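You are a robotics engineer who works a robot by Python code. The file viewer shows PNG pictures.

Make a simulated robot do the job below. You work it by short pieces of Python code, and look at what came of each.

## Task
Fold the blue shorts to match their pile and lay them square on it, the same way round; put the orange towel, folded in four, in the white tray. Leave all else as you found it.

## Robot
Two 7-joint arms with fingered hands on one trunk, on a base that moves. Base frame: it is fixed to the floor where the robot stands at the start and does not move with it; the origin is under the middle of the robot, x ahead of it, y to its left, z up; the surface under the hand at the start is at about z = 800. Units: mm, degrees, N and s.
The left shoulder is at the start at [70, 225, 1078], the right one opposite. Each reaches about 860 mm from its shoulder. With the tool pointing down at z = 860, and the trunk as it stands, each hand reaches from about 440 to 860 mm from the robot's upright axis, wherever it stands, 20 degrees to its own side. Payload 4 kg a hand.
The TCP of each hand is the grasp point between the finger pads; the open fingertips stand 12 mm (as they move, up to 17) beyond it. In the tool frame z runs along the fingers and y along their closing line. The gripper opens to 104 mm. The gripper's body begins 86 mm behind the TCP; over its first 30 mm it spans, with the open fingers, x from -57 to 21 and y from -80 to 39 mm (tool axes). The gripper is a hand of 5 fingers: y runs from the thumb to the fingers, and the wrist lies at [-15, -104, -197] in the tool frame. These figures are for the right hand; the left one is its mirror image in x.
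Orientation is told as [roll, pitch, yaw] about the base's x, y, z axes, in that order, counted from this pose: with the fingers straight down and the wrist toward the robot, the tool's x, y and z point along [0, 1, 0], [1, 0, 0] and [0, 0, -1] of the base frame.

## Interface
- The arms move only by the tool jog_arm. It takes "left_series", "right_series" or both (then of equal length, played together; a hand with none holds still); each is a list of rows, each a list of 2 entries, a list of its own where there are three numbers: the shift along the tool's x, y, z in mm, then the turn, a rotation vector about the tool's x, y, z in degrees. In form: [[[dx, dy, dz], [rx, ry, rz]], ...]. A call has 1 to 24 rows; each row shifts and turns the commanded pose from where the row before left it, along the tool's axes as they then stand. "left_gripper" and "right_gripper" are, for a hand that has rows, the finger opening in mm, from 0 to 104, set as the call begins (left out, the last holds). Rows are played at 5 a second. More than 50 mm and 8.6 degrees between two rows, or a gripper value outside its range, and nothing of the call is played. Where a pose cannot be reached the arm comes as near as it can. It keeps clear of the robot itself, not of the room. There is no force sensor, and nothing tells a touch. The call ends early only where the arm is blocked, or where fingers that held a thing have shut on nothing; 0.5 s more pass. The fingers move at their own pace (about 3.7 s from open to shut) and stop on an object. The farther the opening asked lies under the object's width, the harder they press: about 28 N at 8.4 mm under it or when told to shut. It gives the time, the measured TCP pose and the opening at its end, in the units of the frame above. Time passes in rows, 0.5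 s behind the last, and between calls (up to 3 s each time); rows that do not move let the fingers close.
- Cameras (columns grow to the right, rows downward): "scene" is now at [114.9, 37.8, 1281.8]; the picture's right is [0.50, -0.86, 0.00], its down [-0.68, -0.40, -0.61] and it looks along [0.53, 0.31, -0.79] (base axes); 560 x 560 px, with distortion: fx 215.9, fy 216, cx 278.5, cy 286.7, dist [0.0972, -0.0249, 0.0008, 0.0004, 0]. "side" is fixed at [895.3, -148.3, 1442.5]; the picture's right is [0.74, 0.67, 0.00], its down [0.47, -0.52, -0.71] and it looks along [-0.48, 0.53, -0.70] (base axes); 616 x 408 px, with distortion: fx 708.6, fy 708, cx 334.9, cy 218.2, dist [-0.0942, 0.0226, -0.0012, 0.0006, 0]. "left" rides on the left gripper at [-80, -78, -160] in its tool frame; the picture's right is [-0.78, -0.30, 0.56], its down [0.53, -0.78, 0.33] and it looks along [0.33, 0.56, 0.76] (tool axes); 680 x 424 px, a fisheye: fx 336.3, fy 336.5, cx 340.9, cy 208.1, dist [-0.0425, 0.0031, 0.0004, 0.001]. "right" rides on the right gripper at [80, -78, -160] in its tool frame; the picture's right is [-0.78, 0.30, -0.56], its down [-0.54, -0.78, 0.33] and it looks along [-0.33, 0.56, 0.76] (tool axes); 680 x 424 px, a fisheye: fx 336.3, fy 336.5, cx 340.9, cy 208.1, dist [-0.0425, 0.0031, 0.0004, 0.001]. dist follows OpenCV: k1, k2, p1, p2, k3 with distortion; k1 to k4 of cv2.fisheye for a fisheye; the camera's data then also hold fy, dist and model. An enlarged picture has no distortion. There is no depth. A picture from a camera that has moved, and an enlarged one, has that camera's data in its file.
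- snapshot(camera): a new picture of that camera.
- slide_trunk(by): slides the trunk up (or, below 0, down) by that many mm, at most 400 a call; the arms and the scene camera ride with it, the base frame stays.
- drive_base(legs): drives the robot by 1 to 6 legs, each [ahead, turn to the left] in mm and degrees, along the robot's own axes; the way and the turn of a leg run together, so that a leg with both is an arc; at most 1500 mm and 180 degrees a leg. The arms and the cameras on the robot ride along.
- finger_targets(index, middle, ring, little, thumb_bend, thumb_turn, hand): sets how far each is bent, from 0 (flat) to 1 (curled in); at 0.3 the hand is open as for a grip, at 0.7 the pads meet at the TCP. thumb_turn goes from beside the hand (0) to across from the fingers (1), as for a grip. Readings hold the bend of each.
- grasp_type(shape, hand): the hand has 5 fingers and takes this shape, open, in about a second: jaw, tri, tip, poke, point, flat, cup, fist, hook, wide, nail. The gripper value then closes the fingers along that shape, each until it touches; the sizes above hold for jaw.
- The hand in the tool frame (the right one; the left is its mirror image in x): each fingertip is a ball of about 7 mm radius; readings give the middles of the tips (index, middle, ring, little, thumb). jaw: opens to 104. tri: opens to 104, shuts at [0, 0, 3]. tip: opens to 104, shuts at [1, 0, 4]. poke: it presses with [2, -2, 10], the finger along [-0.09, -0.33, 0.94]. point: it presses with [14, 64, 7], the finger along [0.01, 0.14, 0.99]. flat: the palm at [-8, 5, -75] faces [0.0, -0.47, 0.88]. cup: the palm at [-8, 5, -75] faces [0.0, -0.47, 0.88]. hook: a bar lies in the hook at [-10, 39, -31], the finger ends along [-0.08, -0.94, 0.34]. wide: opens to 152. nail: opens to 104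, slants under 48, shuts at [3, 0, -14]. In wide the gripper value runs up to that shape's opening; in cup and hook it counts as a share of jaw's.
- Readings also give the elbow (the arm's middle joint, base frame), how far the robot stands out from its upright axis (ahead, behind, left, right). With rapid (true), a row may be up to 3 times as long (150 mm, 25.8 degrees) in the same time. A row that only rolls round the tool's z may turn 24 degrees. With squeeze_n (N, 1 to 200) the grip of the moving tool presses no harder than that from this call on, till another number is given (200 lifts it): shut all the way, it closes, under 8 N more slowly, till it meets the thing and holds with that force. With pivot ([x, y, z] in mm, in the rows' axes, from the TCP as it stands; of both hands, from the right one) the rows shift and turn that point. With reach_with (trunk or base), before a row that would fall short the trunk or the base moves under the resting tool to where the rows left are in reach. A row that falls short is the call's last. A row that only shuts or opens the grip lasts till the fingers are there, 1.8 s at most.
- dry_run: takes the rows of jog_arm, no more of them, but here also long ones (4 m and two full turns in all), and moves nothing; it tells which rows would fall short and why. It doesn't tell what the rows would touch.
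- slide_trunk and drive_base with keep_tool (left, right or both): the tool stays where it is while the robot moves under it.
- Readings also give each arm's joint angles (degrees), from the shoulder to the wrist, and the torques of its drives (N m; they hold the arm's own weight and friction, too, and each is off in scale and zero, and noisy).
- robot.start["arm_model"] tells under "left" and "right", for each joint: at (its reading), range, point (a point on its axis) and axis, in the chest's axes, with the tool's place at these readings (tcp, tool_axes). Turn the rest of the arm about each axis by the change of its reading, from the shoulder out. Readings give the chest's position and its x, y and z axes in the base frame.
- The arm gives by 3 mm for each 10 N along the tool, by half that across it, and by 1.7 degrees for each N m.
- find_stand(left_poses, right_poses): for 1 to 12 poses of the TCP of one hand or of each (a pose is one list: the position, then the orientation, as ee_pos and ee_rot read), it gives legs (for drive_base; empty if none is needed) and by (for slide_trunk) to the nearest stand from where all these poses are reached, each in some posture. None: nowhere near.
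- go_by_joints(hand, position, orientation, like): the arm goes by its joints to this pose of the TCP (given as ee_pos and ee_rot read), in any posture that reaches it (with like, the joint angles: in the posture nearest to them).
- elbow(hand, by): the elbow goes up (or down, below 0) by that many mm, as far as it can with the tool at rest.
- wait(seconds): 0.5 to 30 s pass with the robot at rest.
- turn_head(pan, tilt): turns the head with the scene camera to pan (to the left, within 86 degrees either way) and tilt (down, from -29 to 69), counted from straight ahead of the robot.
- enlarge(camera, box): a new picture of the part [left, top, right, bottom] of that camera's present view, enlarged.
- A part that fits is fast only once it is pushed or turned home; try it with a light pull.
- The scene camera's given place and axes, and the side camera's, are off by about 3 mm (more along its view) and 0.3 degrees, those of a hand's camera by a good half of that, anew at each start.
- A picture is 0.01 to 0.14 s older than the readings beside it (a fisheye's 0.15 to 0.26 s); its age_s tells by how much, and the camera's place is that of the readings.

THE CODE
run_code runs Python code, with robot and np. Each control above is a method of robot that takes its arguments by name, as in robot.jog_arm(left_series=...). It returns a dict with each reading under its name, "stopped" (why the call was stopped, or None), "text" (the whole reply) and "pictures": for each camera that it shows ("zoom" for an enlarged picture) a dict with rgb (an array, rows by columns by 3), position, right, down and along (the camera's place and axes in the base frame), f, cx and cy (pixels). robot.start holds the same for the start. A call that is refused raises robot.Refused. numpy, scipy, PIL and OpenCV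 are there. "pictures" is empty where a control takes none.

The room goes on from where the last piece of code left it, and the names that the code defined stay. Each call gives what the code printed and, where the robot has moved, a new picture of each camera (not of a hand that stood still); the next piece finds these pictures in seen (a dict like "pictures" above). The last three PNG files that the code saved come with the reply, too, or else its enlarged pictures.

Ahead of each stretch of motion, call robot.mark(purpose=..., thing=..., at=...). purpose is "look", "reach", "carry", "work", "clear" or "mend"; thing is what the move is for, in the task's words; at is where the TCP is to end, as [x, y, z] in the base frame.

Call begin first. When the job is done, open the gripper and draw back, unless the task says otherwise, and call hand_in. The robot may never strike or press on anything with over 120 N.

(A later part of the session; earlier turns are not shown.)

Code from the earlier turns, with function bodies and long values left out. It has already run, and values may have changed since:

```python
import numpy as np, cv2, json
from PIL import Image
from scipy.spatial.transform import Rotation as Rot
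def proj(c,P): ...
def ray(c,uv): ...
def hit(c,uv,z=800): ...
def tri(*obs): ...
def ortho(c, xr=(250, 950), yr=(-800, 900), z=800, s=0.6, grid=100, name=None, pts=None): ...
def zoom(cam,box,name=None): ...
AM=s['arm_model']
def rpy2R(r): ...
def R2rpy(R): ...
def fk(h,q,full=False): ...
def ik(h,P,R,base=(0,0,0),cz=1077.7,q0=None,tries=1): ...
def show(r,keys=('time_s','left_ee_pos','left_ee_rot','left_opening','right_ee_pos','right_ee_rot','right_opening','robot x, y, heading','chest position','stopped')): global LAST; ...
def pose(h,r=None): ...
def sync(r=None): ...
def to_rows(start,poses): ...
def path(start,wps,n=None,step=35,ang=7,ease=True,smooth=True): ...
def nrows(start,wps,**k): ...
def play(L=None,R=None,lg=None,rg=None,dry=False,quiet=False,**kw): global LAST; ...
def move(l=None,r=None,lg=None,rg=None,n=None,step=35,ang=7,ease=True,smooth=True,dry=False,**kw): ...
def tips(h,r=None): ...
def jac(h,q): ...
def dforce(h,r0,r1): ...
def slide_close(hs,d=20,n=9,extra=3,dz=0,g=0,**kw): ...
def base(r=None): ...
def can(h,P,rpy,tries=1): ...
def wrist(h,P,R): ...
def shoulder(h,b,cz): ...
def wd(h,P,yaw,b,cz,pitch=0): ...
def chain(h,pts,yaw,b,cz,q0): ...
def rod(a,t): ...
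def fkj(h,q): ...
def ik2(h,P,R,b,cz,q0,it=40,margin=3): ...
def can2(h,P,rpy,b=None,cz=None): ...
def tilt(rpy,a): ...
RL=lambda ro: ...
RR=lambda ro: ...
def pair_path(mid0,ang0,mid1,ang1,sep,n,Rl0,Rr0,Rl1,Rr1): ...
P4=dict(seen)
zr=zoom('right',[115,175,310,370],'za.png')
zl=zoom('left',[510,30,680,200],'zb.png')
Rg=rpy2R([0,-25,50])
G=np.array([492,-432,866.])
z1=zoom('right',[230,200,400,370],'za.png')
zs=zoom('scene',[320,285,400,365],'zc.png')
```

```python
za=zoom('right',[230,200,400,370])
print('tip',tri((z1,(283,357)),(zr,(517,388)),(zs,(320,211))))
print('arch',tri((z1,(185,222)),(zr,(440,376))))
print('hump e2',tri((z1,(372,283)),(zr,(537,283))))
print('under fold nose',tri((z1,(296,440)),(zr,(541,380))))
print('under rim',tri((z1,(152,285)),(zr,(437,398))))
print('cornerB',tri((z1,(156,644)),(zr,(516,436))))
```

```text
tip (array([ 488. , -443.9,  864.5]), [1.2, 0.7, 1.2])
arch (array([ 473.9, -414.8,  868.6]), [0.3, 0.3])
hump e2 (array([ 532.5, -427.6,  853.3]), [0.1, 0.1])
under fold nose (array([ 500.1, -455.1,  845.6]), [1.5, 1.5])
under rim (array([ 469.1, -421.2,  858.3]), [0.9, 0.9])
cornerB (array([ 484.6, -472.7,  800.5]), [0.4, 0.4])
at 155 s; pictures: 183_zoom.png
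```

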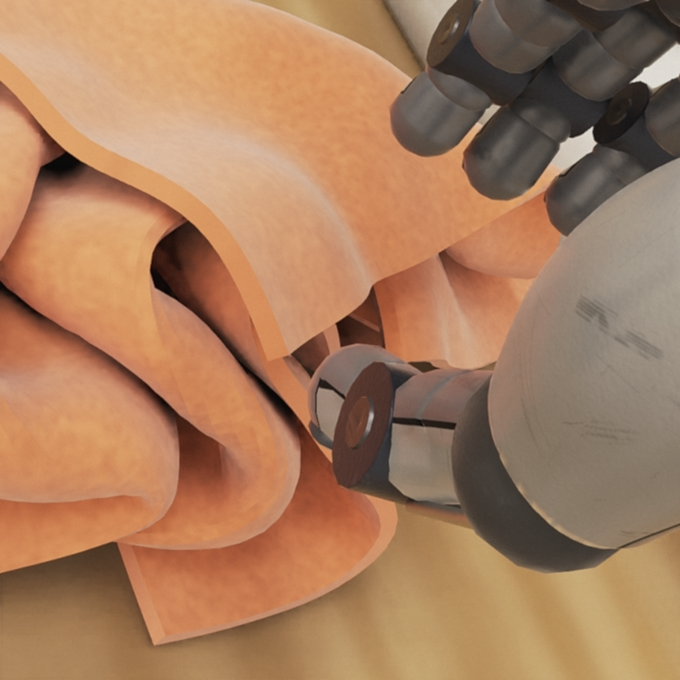

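```python
Rg=rpy2R([0,-33,52]);G=np.array([494,-433,871.])
r=move(r=[(G-Rg[:,2]*16+np.array([-3,-4,-3]),Rg),(G,Rg)],step=10,ang=3);print(tips('right'))
z1=zoom('right',[230,200,400,370],'za.png')
r=slide_close(['right'],d=0,n=6,extra=2)
r=move(r=[(G+np.array([-4,4,45]),None)],n=5)
z2=zoom('right',[200,170,420,390],'zb.png');zs=zoom('scene',[320,285,400,365],'zc.png')
```

```text
{'time_s': 155.1, 'left_ee_pos': [566.9, -63.7, 1039.7], 'left_ee_rot': [0.2, -0.2, -24.4], 'left_opening': 35.8, 'right_ee_pos': [478.7, -448.5, 908.9], 'right_ee_rot': [0.1, -24.6, 49.8], 'right_opening': 32.9, 'robot x, y, heading': [38.3, -79.3, -1.3], 'chest position': [39.9, -78.7, 1200.2], 'stopped': None}
right err [-15.3 -15.5  37.9]
[[ 490.1 -425.7  915.1]
 [ 503.1 -436.4  915.1]
 [ 513.6 -449.   919. ]
 [ 523.2 -461.2  929.8]
 [ 464.5 -465.1  895.3]]
{'time_s': 158.1, 'left_ee_pos': [566.9, -63.7, 1039.7], 'left_ee_rot': [0.1, -0.2, -24.4], 'left_opening': 35.8, 'right_ee_pos': [478.7, -448.5, 908.9], 'right_ee_rot': [0.1, -24.6, 49.8], 'right_opening': 0.0, 'robot x, y, heading': [38.3, -79.3, -1.3], 'chest position': [39.8, -78.7, 1200.2], 'stopped': None}
right err [-15.3 -15.5  37.9]
{'time_s': 159.6, 'left_ee_pos': [566.9, -63.7, 1039.7], 'left_ee_rot': [0.1, -0.2, -24.4], 'left_opening': 35.8, 'right_ee_pos': [479.0, -439.1, 953.5], 'right_ee_rot': [0.1, -24.6, 49.8], 'right_opening': 0.0, 'robot x, y, heading': [38.3, -79.3, -1.3], 'chest position': [39.8, -78.7, 1200.2], 'stopped': None}
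right err [-11.  -10.1  37.5]
at 160 s; pictures: scene, right, side, za.png, zb.png, zc.png
```

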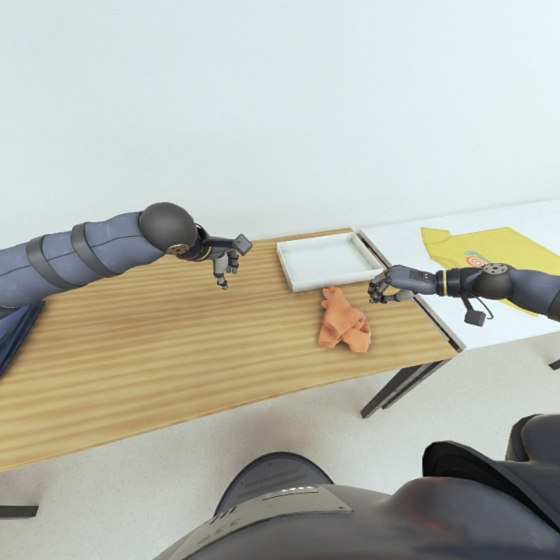

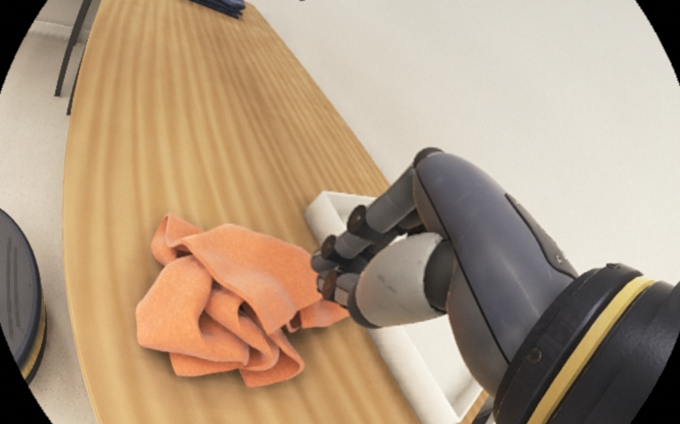

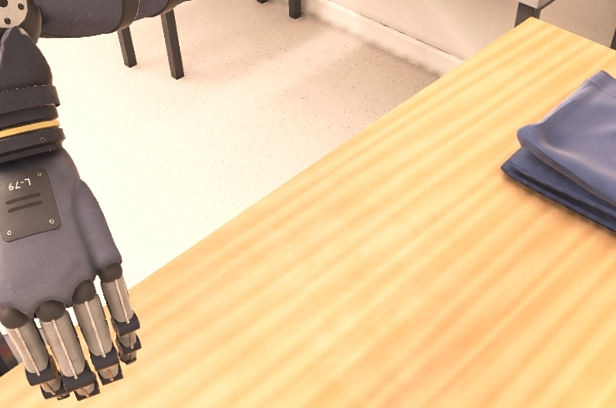

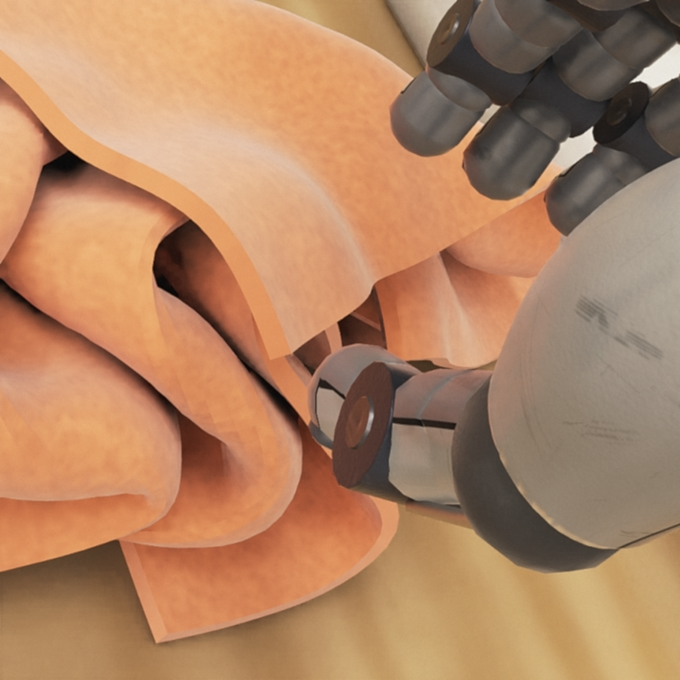

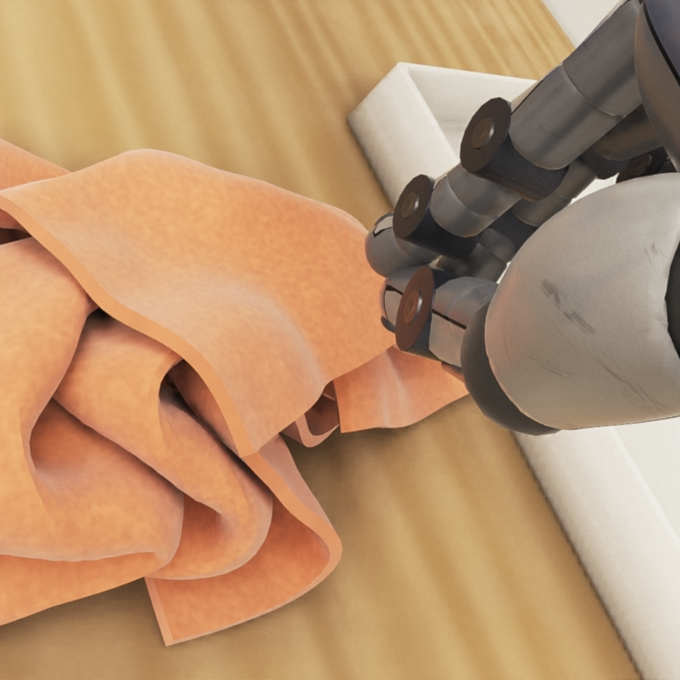

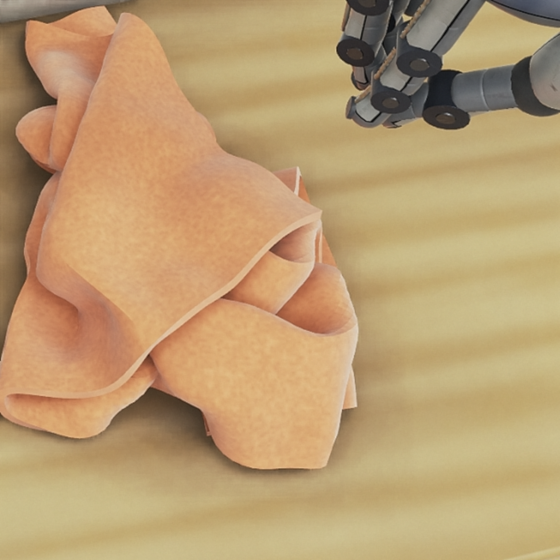

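```python
print(LAST['right_joint angles'],LAST['right_elbow'])
sync()
class Short(Exception): pass
_play=play
def play(L=None,R=None,lg=None,rg=None,dry=False,quiet=False,tol=9,**kw):
    r=_play(L,R,lg,rg,dry=dry,quiet=quiet,**kw)
    if dry: return
    for h,S in (('left',L),('right',R)):
        if S:
            p,Q=pose(h,r)
            if np.linalg.norm(p-S[-1][0])>tol or np.degrees(Rot.from_matrix(Q@S[-1][1].T).magnitude())>3 or r['stopped']:
                print(r['text']); sync(r); raise Short(h)
    return r
def dry(l=None,r=None,**k): move(l=l,r=r,dry=True,**k)
dry(r=[(G-Rg[:,2]*16+np.array([-3,-4,-3]),Rg),(G,Rg)],step=10,ang=3)
for p,y in ((-33,52),(-25,50),(-33,35),(-25,35),(-33,20)): print(p,y,can2('right',G,(0,p,y)))
```

```text
[59.4, 94.8, -81.8, 109.0, 156.0, -32.8, -86.7] [93.0, -635.0, 1207.0]
right hand would fall short: row 4, 5, 6, 7, 8, 9, 10, 11, 12 (row 4: joint 5 at its end (1 is at the shoulder); short by 6.0 mm and 1.0 degrees; another posture of the arm reaches the last pose; with reach_with the robot looks for a place from which the rows are in reach)
right fingertips at the last pose, as now bent (base frame): [[491.0, -426.0, 869.0], [507.0, -435.0, 871.0], [518.0, -449.0, 873.0], [527.0, -461.0, 885.0], [492.0, -437.0, 866.0]]
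-33 52 (0.1, [-6, 76, -21, 95, 160, -39, -105], [107.0, -625.0, 1114.0])
-25 50 (0.3, [21, 84, -52, 100, 161, -30, -100], [126.0, -633.0, 1159.0])
-33 35 (46.4, [113, 99, -144, 115, 161, -12, -95], [69.0, -633.0, 1170.0])
-25 35 (0.1, [-23, 84, -9, 110, 161, -11, -95], [101.0, -633.0, 1158.0])
-33 20 (0.0, [98, 89, -144, 117, 104, 25, -31], [119.0, -635.0, 1187.0])
at 160 s; pictures: scene, side
```

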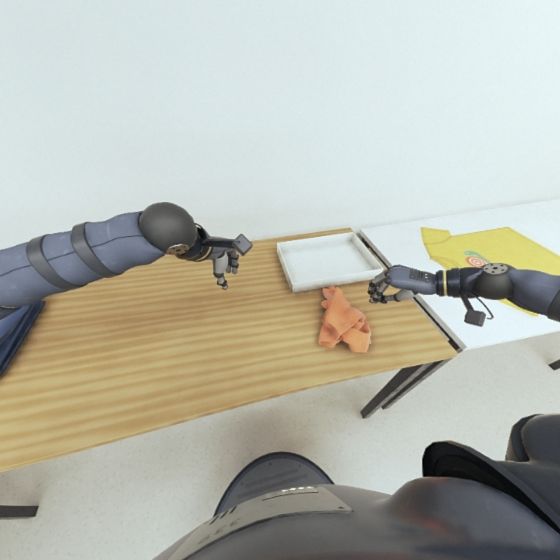

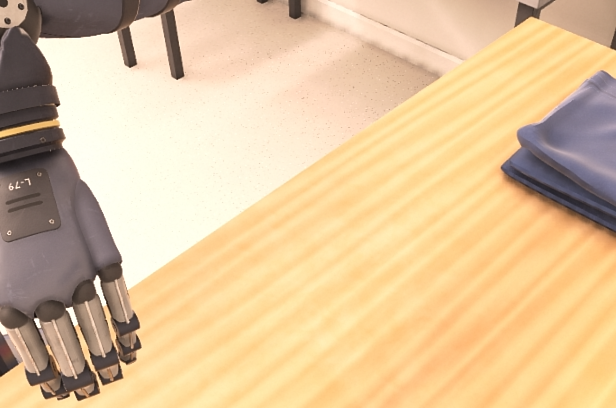

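```python
robot.mark(purpose='mend',thing='orange towel',at=G.tolist())
r=robot.elbow(hand='right',by=-160);show(r);print(r['right_joint angles'],r['right_elbow']);sync(r)
dry(r=[(G-Rg[:,2]*16+np.array([-3,-4,-3]),Rg),(G,Rg)],step=10,ang=3)
```

```text
{'time_s': 161.6, 'left_ee_pos': [566.9, -63.7, 1039.7], 'left_ee_rot': [0.1, -0.2, -24.4], 'left_opening': 35.8, 'right_ee_pos': [479.0, -439.0, 953.5], 'right_ee_rot': [0.1, -24.6, 49.8], 'right_opening': 0.0, 'robot x, y, heading': [38.3, -79.3, -1.3], 'chest position': [39.8, -78.7, 1200.2], 'stopped': None}
[59.4, 94.8, -81.8, 109.0, 156.0, -32.8, -86.7] [93.0, -635.0, 1207.0]
right hand would fall short: row 4, 5, 6, 7, 8, 9, 10, 11, 12 (row 4: joint 5 at its end (1 is at the shoulder); short by 6.0 mm and 1.0 degrees; another posture of the arm reaches the last pose; with reach_with the robot looks for a place from which the rows are in reach)
right fingertips at the last pose, as now bent (base frame): [[491.0, -426.0, 869.0], [506.0, -436.0, 871.0], [517.0, -449.0, 873.0], [527.0, -461.0, 885.0], [492.0, -438.0, 866.0]]
at 162 s; pictures: scene, side
```

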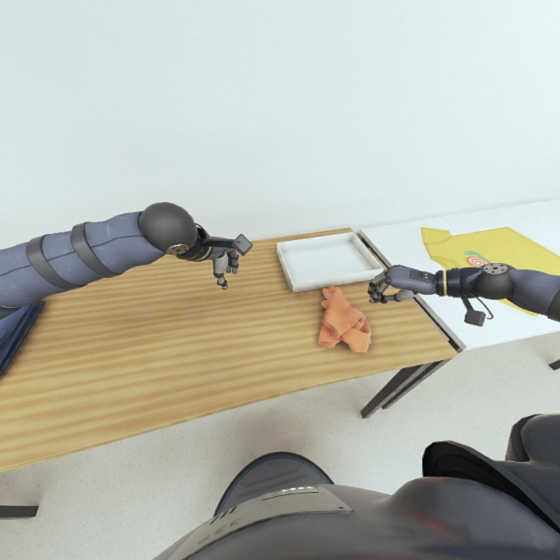

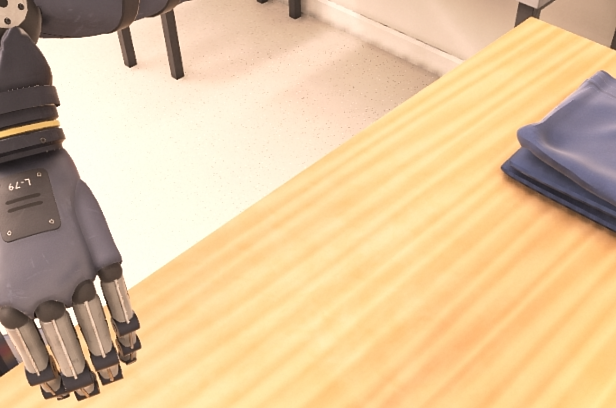

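```python
print(LAST['text'][-300:])
def manifold(h,P,R,b,cz,n=60):
    sols=[];rs=np.random.RandomState(1);rg=np.array(AM[h]['range'])
    for i in range(n):
        qi=rg[:,0]+rs.rand(7)*(rg[:,1]-rg[:,0])
        e,q,el=ik2(h,P,R,b,cz,qi,it=60,margin=6)
        if e<0.6: sols.append((el.round().astype(int).tolist(),q.round().astype(int).tolist()))
    return sorted(sols,key=lambda s:s[0][2])
b,cz=base()
for c_ in (1200,1100):
    print(c_)
    for s_ in manifold('right',G,Rg,b,c_,30): print('  ',s_)
```

```text
rm can: row 1
trunk travel left (down, up): [-695.0, 245.0]
robot x, y, heading: [38.3, -79.3, -1.3]
stands out: [590.0, 270.0, 440.0, 620.0]
chest position: [39.8, -78.7, 1200.2]
chest axes: [[0.9998, -0.0201, -0.0001], [0.0201, 0.9998, 0.0001], [0.0001, -0.0001, 1.0]]
head pan, tilt: [-12.1, 46.9]
1200
   ([160, -403, 889], [8, 15, 39, 95, -101, 99, 109])
   ([123, -449, 903], [1, 24, 31, 95, 89, -87, -70])
   ([90, -509, 940], [-6, 37, 20, 95, -78, 72, 109])
   ([90, -610, 1073], [-12, 68, -6, 95, -36, 43, 87])
   ([104, -623, 1108], [-8, 75, -18, 95, 158, -40, -103])
   ([134, -632, 1158], [34, 84, -70, 95, 2, 38, 59])
   ([136, -632, 1161], [41, 84, -77, 95, 4, 38, 58])
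   ([138, -632, 1164], [46, 84, -83, 95, 5, 38, 57])
   ([162, -631, 1192], [96, 81, -139, 95, 20, 39, 46])
   ([162, -631, 1193], [97, 81, -140, 95, 20, 39, 45])
   ([420, -402, 1219], [96, 13, 139, 95, 109, 106, 14])
1100
   ([209, -410, 804], [17, 16, 42, 105, -102, 109, 125])
   ([120, -512, 842], [1, 37, 28, 105, 98, -81, -54])
   ([110, -527, 855], [-2, 41, 26, 105, -79, 77, 125])
   ([88, -633, 1059], [-39, 82, 22, 105, -25, 40, 92])
   ([94, -635, 1080], [121, 94, -141, 105, -17, 38, 85])
   ([95, -635, 1080], [121, 94, -141, 105, -17, 38, 85])
   ([95, -635, 1082], [118, 94, -138, 105, -16, 38, 85])
   ([103, -636, 1103], [48, 93, -72, 105, -7, 37, 78])
   ([110, -636, 1117], [11, 95, -37, 105, -1, 37, 73])
   ([121, -634, 1137], [-8, 98, -22, 105, 8, 37, 65])
   ([141, -627, 1168], [-19, 105, -17, 105, -158, -39, -126])
   ([141, -627, 1168], [-19, 105, -16, 105, -158, -39, -126])
   ([141, -627, 1168], [-19, 105, -17, 105, -158, -39, -126])
   ([146, -625, 1175], [-21, 106, -16, 105, 25, 40, 51])
   ([149, -623, 1179], [-22, 107, -16, 105, 27, 40, 50])
   ([403, -392, 1214], [113, 12, 134, 105, 99, 106, 18])
   ([189, -602, 1220], [-30, 118, -18, 105, -134, -47, -144])
   ([215, -585, 1239], [-34, 124, -20, 105, 54, 53, 30])
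   ([285, -528, 1265], [-44, 140, -27, 105, 72, 69, 21])
   ([288, -524, 1266], [-45, 141, -27, 105, 73, 70, 21])
at 162 s; pictures: none, as the robot has not moved
```

```python
Pp=G-Rg[:,2]*75+np.array([0,0,10])
r=robot.go_by_joints(hand='right',position=Pp.tolist(),orientation=[0,-33,52],like=[0,45,15,105,108,-65,-75]);show(r);print(r['right_joint angles'],r['right_elbow']);sync(r)
dry(r=[(G-Rg[:,2]*16+np.array([-3,-4,-3]),Rg),(G,Rg)],step=10,ang=3)
```

```text
{'time_s': 165.4, 'left_ee_pos': [567.0, -63.6, 1039.8], 'left_ee_rot': [0.1, -0.3, -24.4], 'left_opening': 35.8, 'right_ee_pos': [469.4, -464.8, 943.3], 'right_ee_rot': [-0.3, -33.3, 52.4], 'right_opening': 0.0, 'robot x, y, heading': [38.3, -79.3, -1.4], 'chest position': [39.8, -78.6, 1200.2], 'stopped': None}
[-12.5, 46.1, 28.5, 100.9, 111.5, -72.7, -65.8] [70.0, -549.0, 980.0]
every row is in reach
right fingertips at the last pose, as now bent (base frame): [[490.0, -427.0, 869.0], [506.0, -436.0, 871.0], [517.0, -449.0, 873.0], [526.0, -462.0, 885.0], [492.0, -438.0, 866.0]]
at 165 s; pictures: scene, right, side
```

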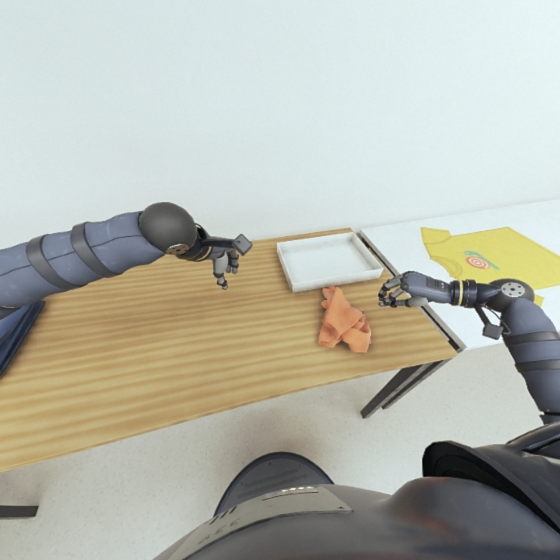

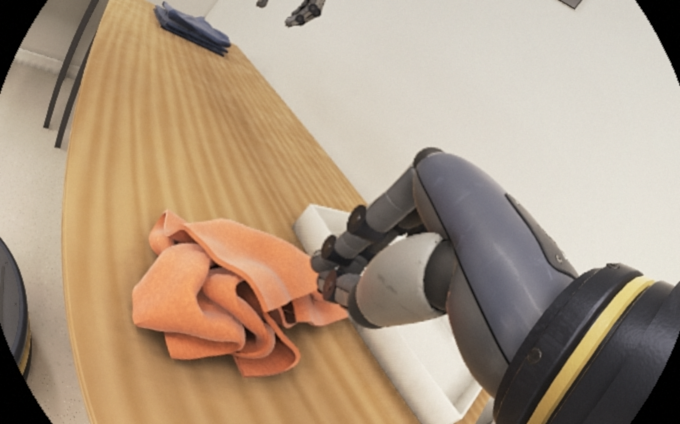

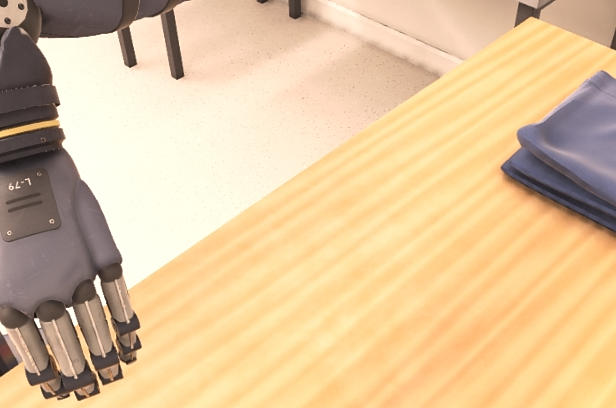

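```python
robot.mark(purpose='reach',thing='orange towel',at=G.tolist())
G=np.array([496,-433,870.])
r=move(r=[(G-Rg[:,2]*16+np.array([-3,-4,-3]),Rg),(G,Rg)],step=10,ang=3,rg=34);print(tips('right'))
z1=zoom('right',[230,200,400,370],'za.png')
r=slide_close(['right'],d=0,n=6,extra=2)
r=move(r=[(G+np.array([-4,6,45]),None)],n=5)
z2=zoom('right',[200,170,420,390],'zb.png');zs=zoom('scene',[320,285,400,365],'zc.png')
```

```text
{'time_s': 168.1, 'left_ee_pos': [566.9, -63.7, 1039.7], 'left_ee_rot': [0.2, -0.2, -24.4], 'left_opening': 35.8, 'right_ee_pos': [495.8, -433.9, 870.6], 'right_ee_rot': [0.2, -32.6, 51.7], 'right_opening': 34.2, 'robot x, y, heading': [38.3, -79.3, -1.3], 'chest position': [39.9, -78.7, 1200.2], 'stopped': None}
right err [-0.2 -0.9  0.6]
[[ 505.2 -412.5  880.7]
 [ 518.5 -423.6  880.1]
 [ 530.2 -435.   883.7]
 [ 538.2 -447.   895.1]
 [ 483.1 -449.9  854.5]]
{'time_s': 171.3, 'left_ee_pos': [566.9, -63.7, 1039.7], 'left_ee_rot': [0.1, -0.2, -24.4], 'left_opening': 35.8, 'right_ee_pos': [495.1, -433.7, 870.4], 'right_ee_rot': [0.2, -32.6, 51.7], 'right_opening': 0.0, 'robot x, y, heading': [38.3, -79.3, -1.3], 'chest position': [39.8, -78.7, 1200.2], 'stopped': None}
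right err [-0.9 -0.7  0.4]
{'time_s': 172.7, 'left_ee_pos': [566.9, -63.7, 1039.7], 'left_ee_rot': [0.1, -0.2, -24.4], 'left_opening': 35.8, 'right_ee_pos': [491.2, -427.4, 915.6], 'right_ee_rot': [0.2, -32.6, 51.8], 'right_opening': 0.0, 'robot x, y, heading': [38.3, -79.3, -1.3], 'chest position': [39.9, -78.7, 1200.2], 'stopped': None}
right err [-0.8 -0.4  0.6]
at 173 s; pictures: scene, right, side, za.png, zb.png, zc.png
```

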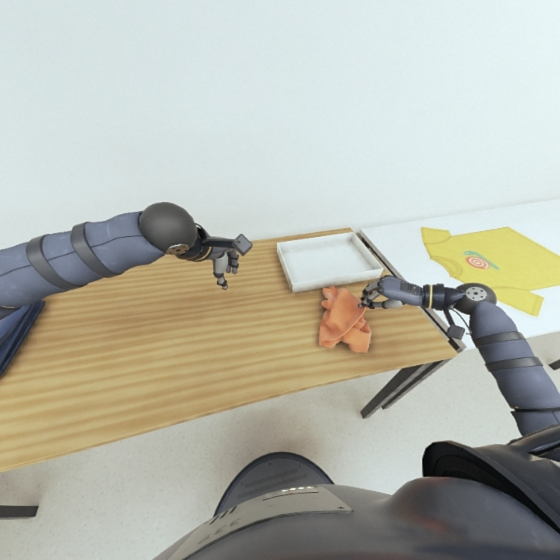

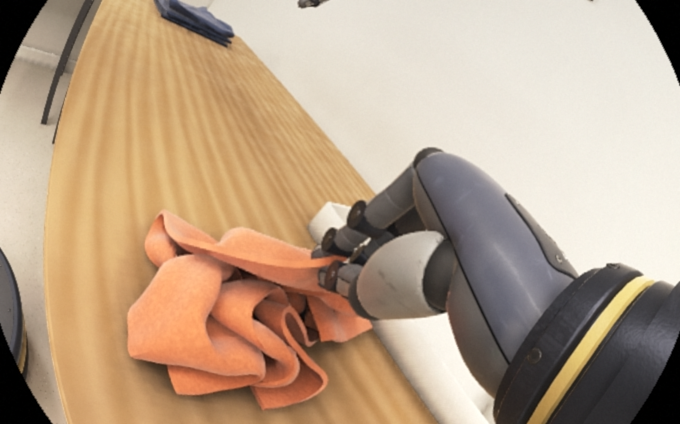

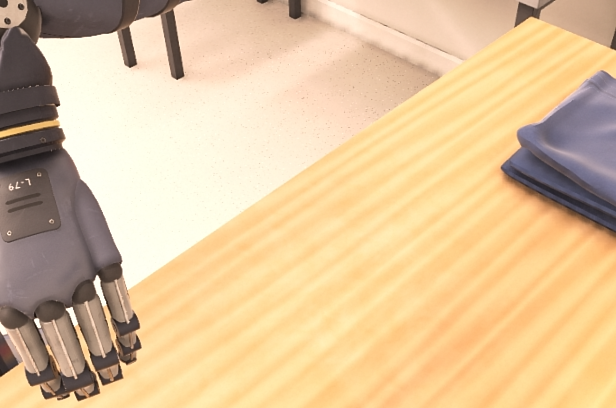

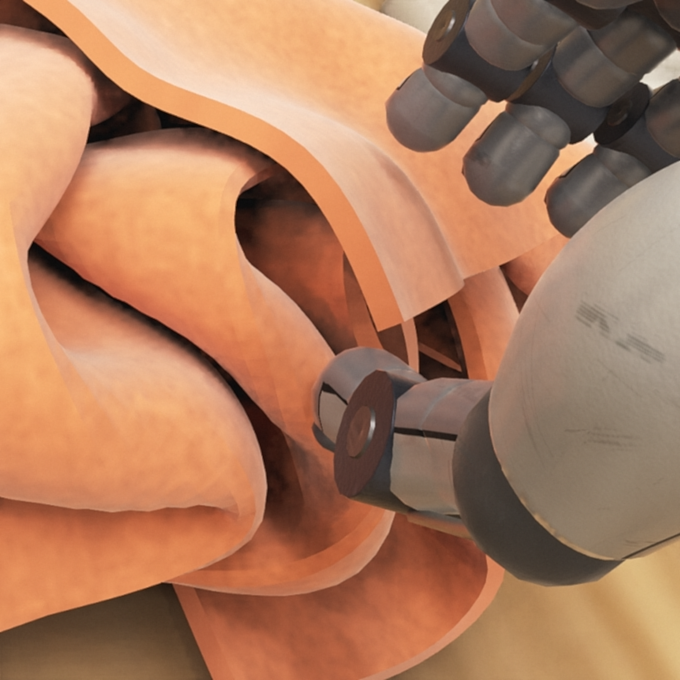

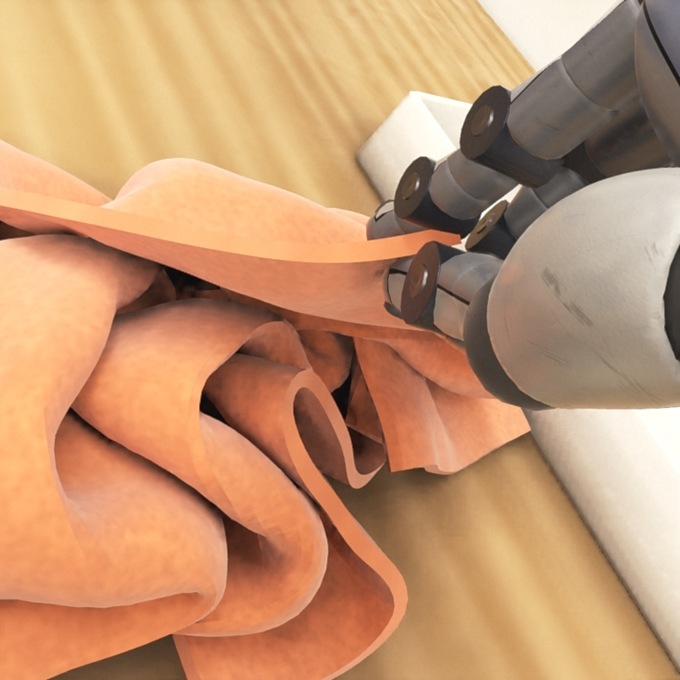

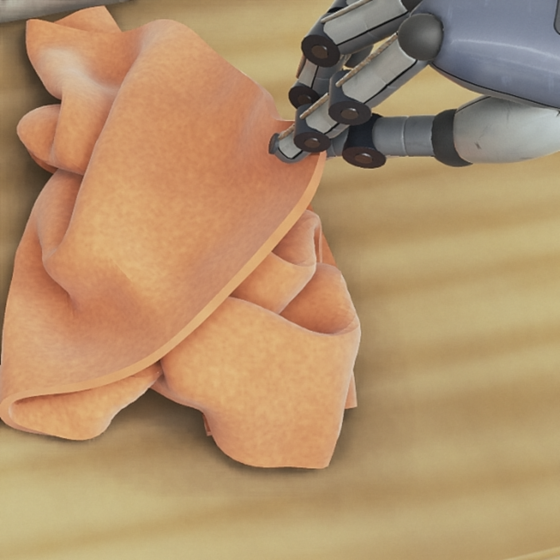

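```python
robot.mark(purpose='work',thing='orange towel',at=[560,-170,1480])
print(can2('right',(510,-370,1100),(0,-35,45)),can2('right',(560,-200,1235),(0,-38,35)))
r=move(l=[((520,170,1020),(0,-15,-30))],r=[((505,-395,1050),(0,-34,48)),((540,-270,1235),(0,-38,38))],step=26,ang=4)
print(r['right_joint angles'],r['right_elbow'],r['left_joint angles'],r['left_elbow'])
r=robot.slide_trunk(by=235); show(r); sync(r)
```

```text
(0.1, [4, 58, 19, 121, 99, -58, -25], [129.0, -588.0, 1031.0]) (0.0, [61, 41, -25, 127, 58, -73, 27], [331.0, -520.0, 1091.0])
{'time_s': 176.9, 'left_ee_pos': [519.9, 170.1, 1020.1], 'left_ee_rot': [-0.1, -14.9, -30.1], 'left_opening': 35.8, 'right_ee_pos': [542.3, -269.5, 1235.0], 'right_ee_rot': [0.2, -37.5, 37.6], 'right_opening': 0.0, 'robot x, y, heading': [38.3, -79.3, -1.3], 'chest position': [39.9, -78.8, 1201.2], 'stopped': None}
left err [-0.1  0.1  0.1]
right err [ 2.3  0.5 -0. ]
[54.3, 57.7, -17.3, 125.7, 76.4, -62.3, 16.9] [258.0, -584.0, 1111.0] [73.1, 84.9, -76.1, 130.5, 66.7, -39.7, 26.3] [168.0, 471.0, 1192.0]
{'time_s': 180.2, 'left_ee_pos': [520.4, 170.6, 1254.6], 'left_ee_rot': [-0.1, -14.9, -30.1], 'left_opening': 35.8, 'right_ee_pos': [542.8, -269.3, 1469.1], 'right_ee_rot': [0.2, -37.6, 37.6], 'right_opening': 0.0, 'robot x, y, heading': [38.3, -79.3, -1.4], 'chest position': [40.3, -78.4, 1435.7], 'stopped': None}
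at 180 s; pictures: scene, right, left, side
```

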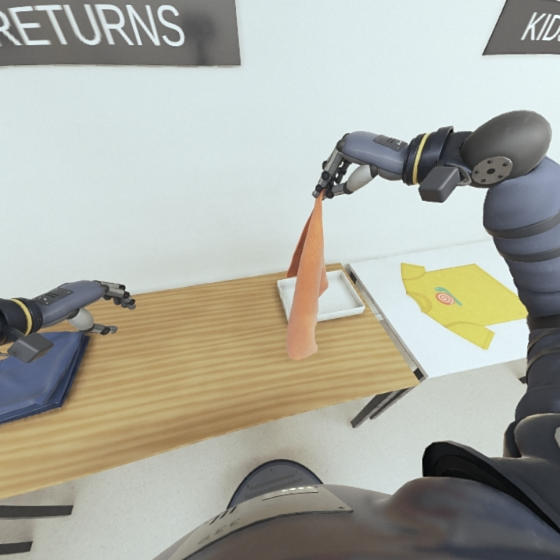

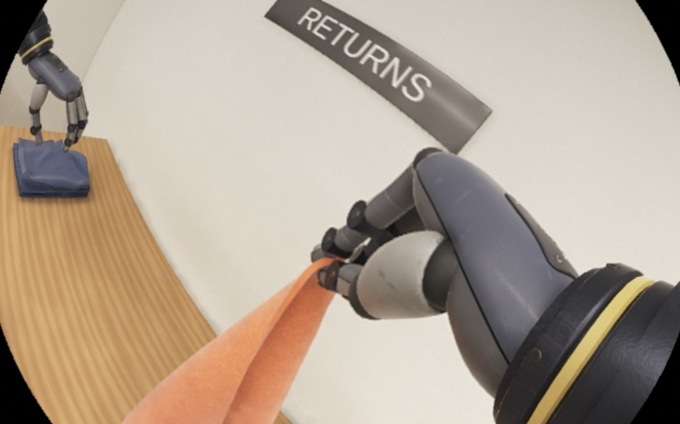

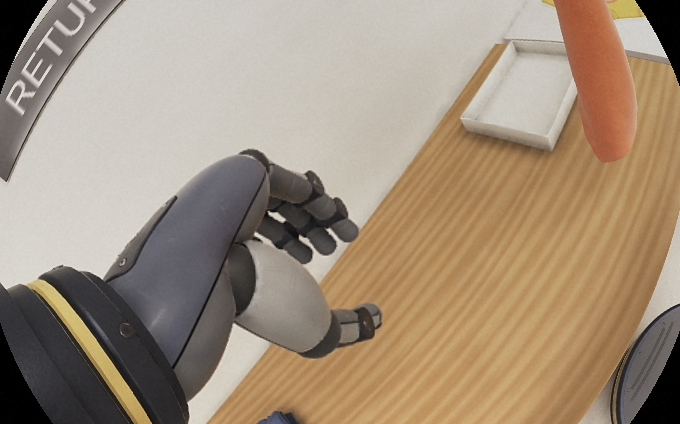

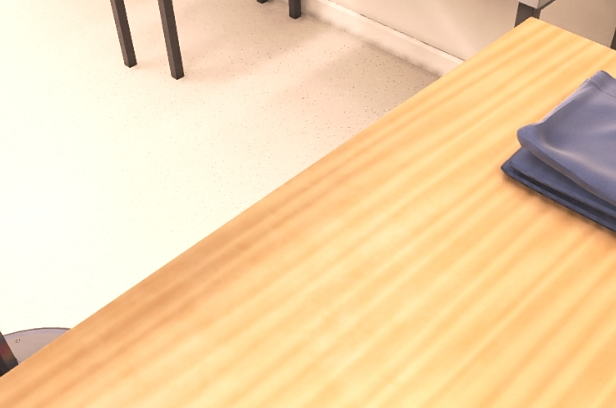

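```python
zs=zoom('scene',[220,180,400,370],'za.png')
zl=zoom('left',[500,0,680,180],'zb.png')
zr=zoom('right',[110,220,380,424],'zc.png')
```

```text
at 184 s; pictures: za.png, zb.png, zc.png
```

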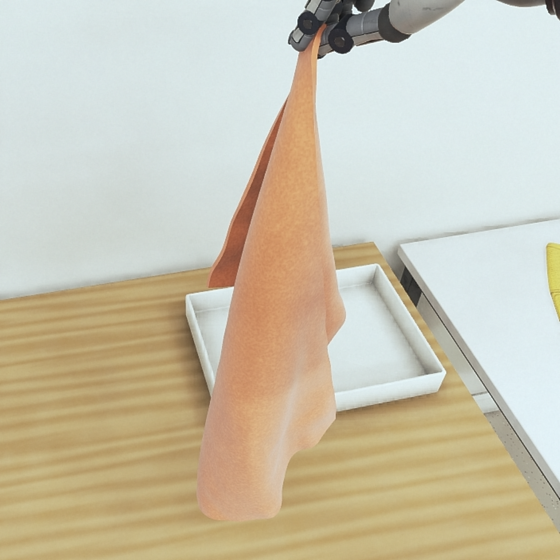

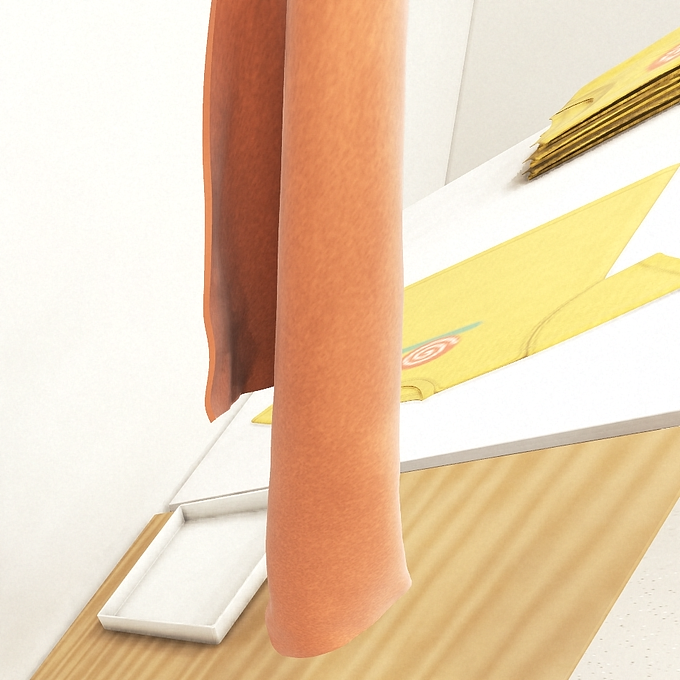

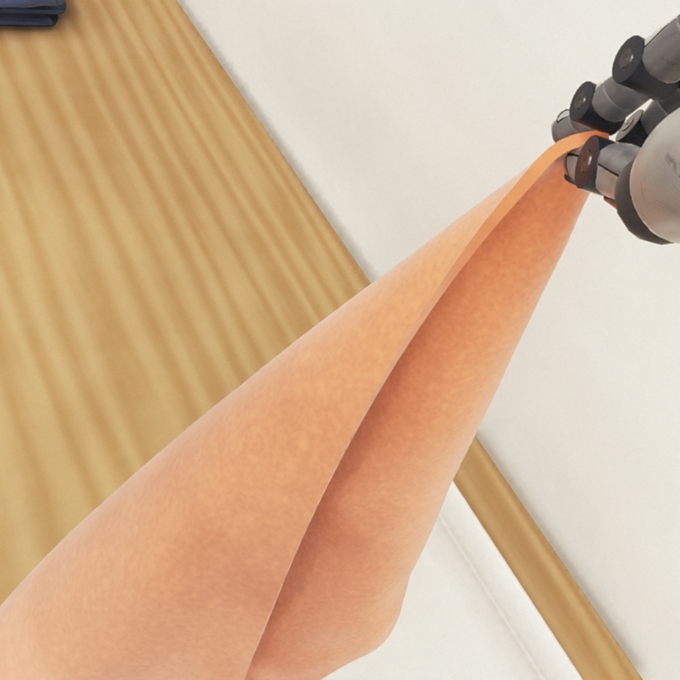

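```python
print('corner',tri((zs,(210,287)),(zl,(210,422))))
print('bottom',tri((zs,(212,519)),(zl,(290,657))),tri((zs,(279,513)),(zl,(411,582))))
zs2=zoom('scene',[270,225,340,295],'za.png')
zl2=zoom('left',[535,0,600,70],'zb.png')
print(zl['position'],zl['f'])
```

```text
corner (array([ 598. , -219.2, 1206.7]), [0.3, 0.3])
bottom (array([ 539.5, -215.1,  857.6]), [11.3, 11.3]) (array([ 469.1, -272.5,  953.2]), [4.1, 4.1])
[ 380.   160.1 1390. ] 331.2
at 187 s; pictures: za.png, zb.png
```

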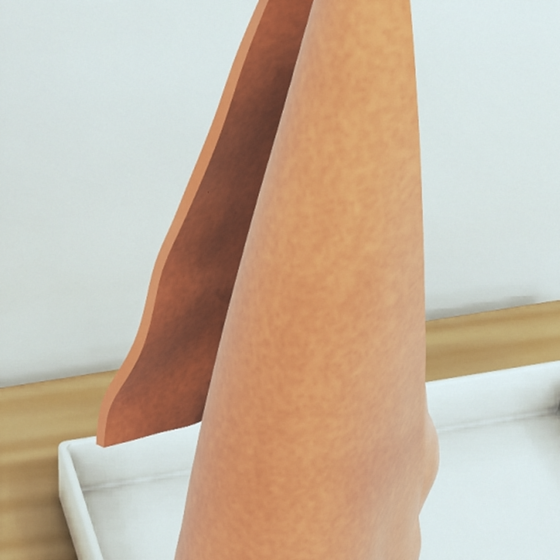

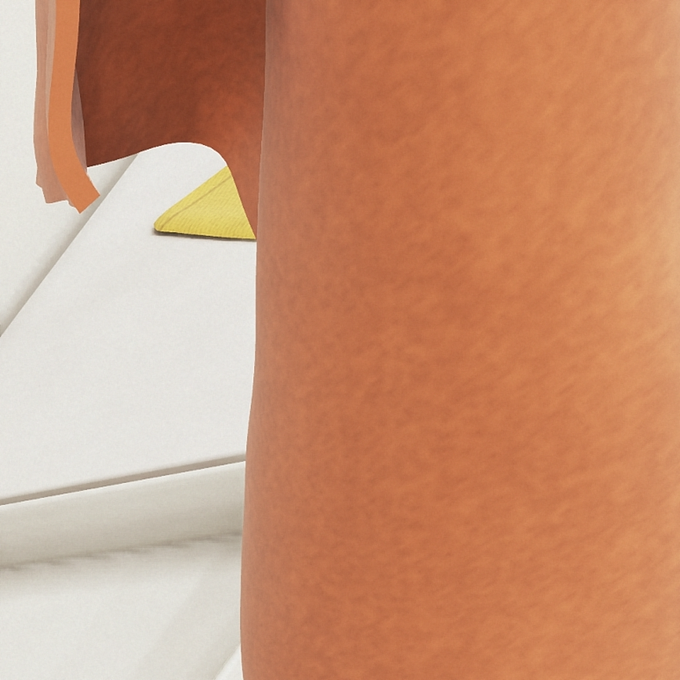

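```python
ims=[]
for i in range(3):
    r=robot.snapshot(camera='left');c=r['pictures']['left'];ims.append(c['rgb'][0:170,520:660].copy())
    print(r.get('time_s'))
ims.append(seen['left']['rgb'][0:170,520:660])
Image.fromarray(cv2.resize(np.hstack(ims),None,fx=2,fy=2,interpolation=cv2.INTER_CUBIC)).save('o1.png')
zs2=zoom('scene',[270,225,340,295],'za.png')
zl2=zoom('left',[535,0,600,70],'zb.png')
```

```text
None
None
None
at 190 s; pictures: o1.png, za.png, zb.png
```

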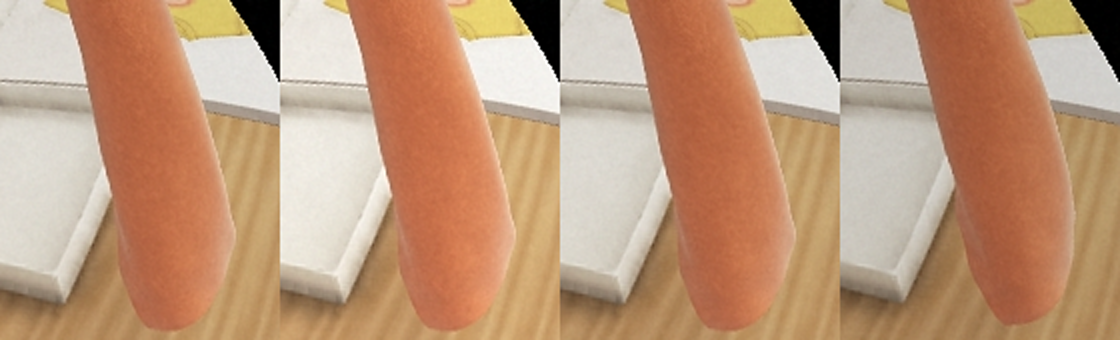

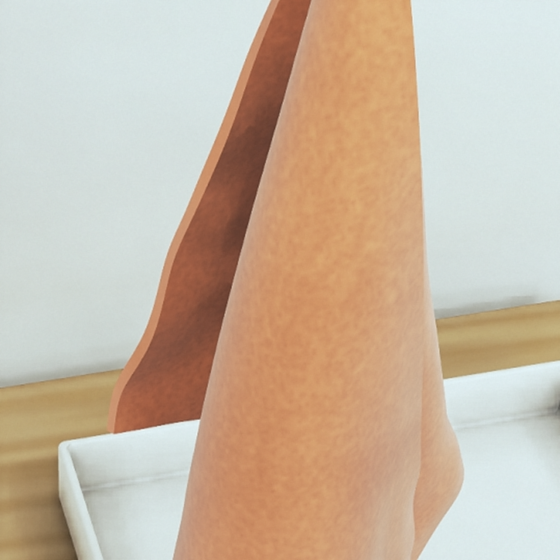

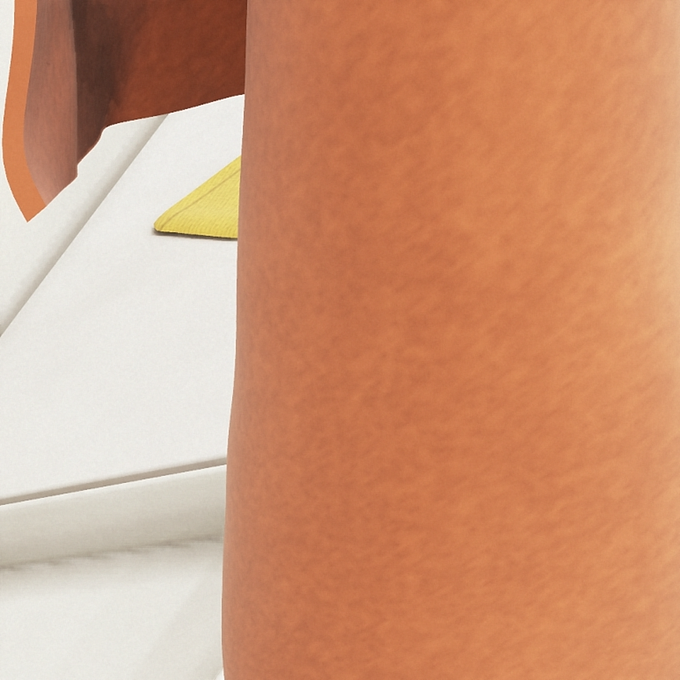

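```python
def frame(z,y):
    z=np.array(z,float);z/=np.linalg.norm(z);y=np.array(y,float);y-=z*(y@z);y/=np.linalg.norm(y);return np.array([np.cross(y,z),y,z]).T
print(tri((zs2,(111,432)),(zl2,(30,221))))
Rh=frame((0.15,-1,-0.35),(1,0.15,0));print(R2rpy(Rh))
Gl=np.array([600,-232,1227.])
b,cz=base()
for s_ in manifold('left',Gl,Rh,b,cz,25): print('  ',s_)
dry(l=[(Gl-Rh[:,2]*70,Rh),(Gl,Rh)],step=30,ang=6)
```

```text
(array([ 589.5, -212.6, 1210.2]), [0.5, 0.5])
[-70.90784458   0.           8.53076561]
   ([226, 72, 1133], [17, -11, -26, 101, 17, -49, 61])
   ([210, 41, 1136], [15, -17, -21, 101, 17, -51, 53])
   ([296, 172, 1160], [31, 8, -46, 101, 12, -42, 95])
   ([299, 175, 1162], [31, 9, -47, 101, 12, -42, 96])
   ([299, 176, 1163], [31, 9, -47, 101, 12, -42, 96])
   ([416, 242, 1337], [72, 22, -97, 101, -7, -40, 166])
   ([441, 202, 1445], [94, 14, -123, 101, -15, -45, -161])
every row is in reach
left fingertips at the last pose, as now bent (base frame): [[627.0, -235.0, 1232.0], [627.0, -229.0, 1216.0], [627.0, -220.0, 1202.0], [625.0, -203.0, 1192.0], [573.0, -240.0, 1226.0]]
at 190 s; pictures: scene, side
```

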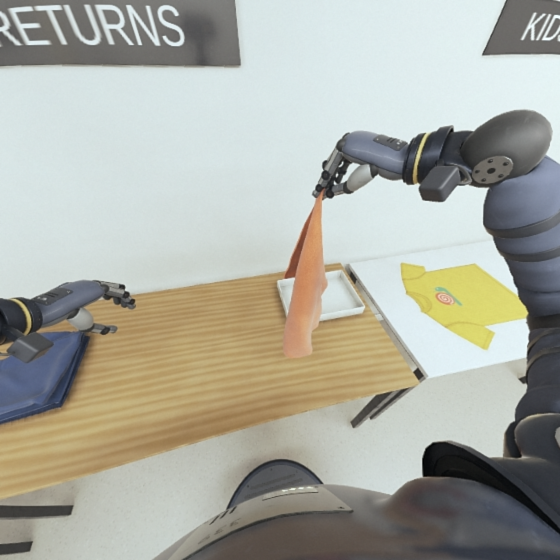

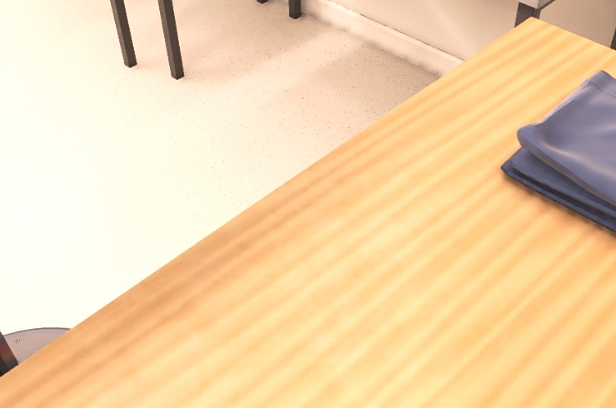

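```python
robot.mark(purpose='reach',thing='orange towel',at=Gl.tolist())
Gl=np.array([598,-228,1227.])
r=move(l=[(Gl-Rh[:,2]*75,Rh)],step=30,ang=6,lg=44)
print(r['left_joint angles'],r['left_elbow'])
zs2=zoom('scene',[250,215,340,305],'za.png')
zl2=zoom('left',[300,130,540,370],'zb.png')
```

```text
{'time_s': 193.4, 'left_ee_pos': [588.3, -158.6, 1251.3], 'left_ee_rot': [-70.8, 0.0, 8.9], 'left_opening': 41.2, 'right_ee_pos': [542.6, -270.2, 1469.7], 'right_ee_rot': [0.2, -37.6, 37.6], 'right_opening': 0.0, 'robot x, y, heading': [38.3, -79.3, -1.3], 'chest position': [40.1, -79.3, 1436.1], 'stopped': None}
left err [ 0.8 -0.7 -0.2]
[42.3, 29.0, -58.6, 112.6, 13.9, -40.3, 116.5] [325.0, 286.0, 1224.0]
at 194 s; pictures: scene, left, side, za.png, zb.png
```

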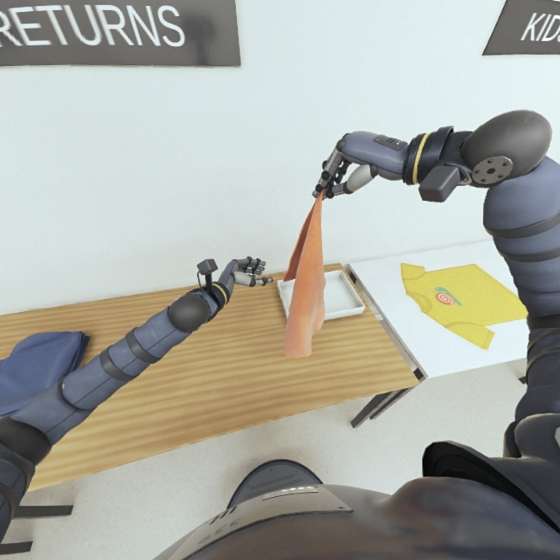

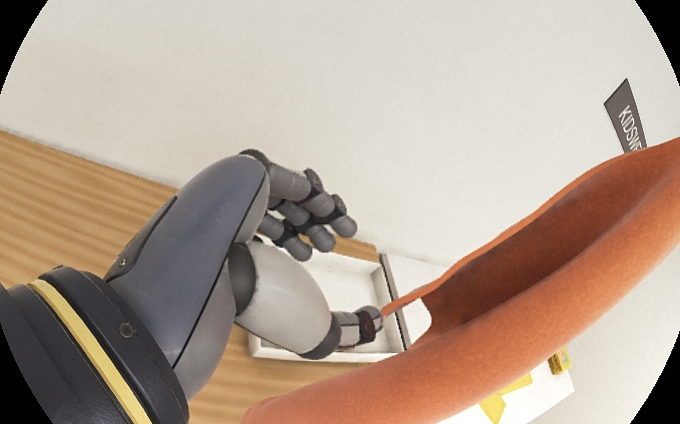

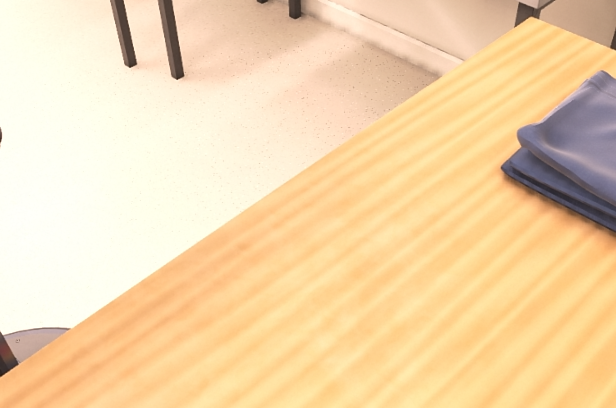

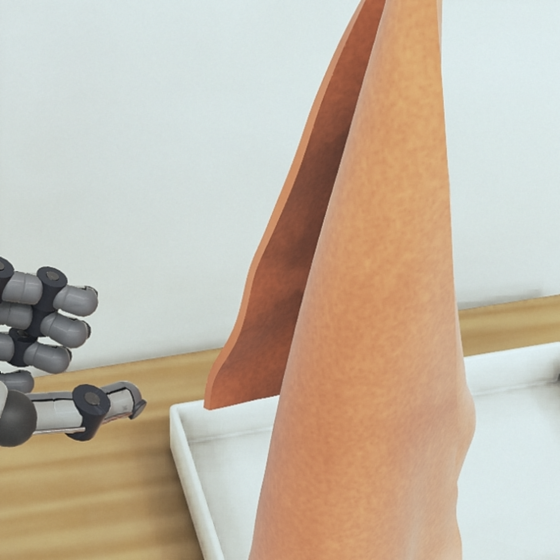

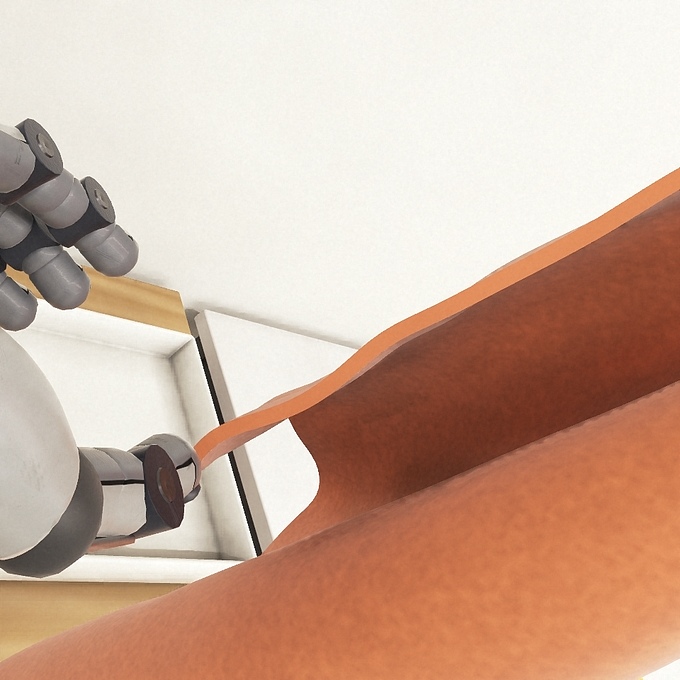

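```python
print(tri((zs2,(208,408)),(zl2,(185,465))))
def match_curve(cA,uvA,cB,polyB):
    best=None;pb=np.array(polyB,float)
    for i in range(len(pb)-1):
        for t in np.linspace(0,1,25):
            P,e=tri((cA,uvA),(cB,pb[i]*(1-t)+pb[i+1]*t))
            if best is None or sum(e)<best[0]: best=(round(sum(e),1),P)
    return best
poly=[(160,480),(200,450),(225,432),(290,403),(330,383),(385,342),(470,295),(600,225)]
for uv in [(208,408),(211,380),(225,352),(241,325),(255,280)]: print(uv,match_curve(zs2,uv,zl2,poly))
```

```text
(array([ 578.5, -208.3, 1214.7]), [1.2, 1.2])
(208, 408) (0.2, array([ 579.3, -208.8, 1215.7]))
(211, 380) (0.0, array([ 580.4, -210.1, 1231.7]))
(225, 352) (0.0, array([ 580.5, -216.1, 1247.1]))
(241, 325) (0.0, array([ 581.8, -223.2, 1260.1]))
(255, 280) (0.0, array([ 585.6, -229.5, 1280.8]))
at 194 s; pictures: none, as the robot has not moved
```

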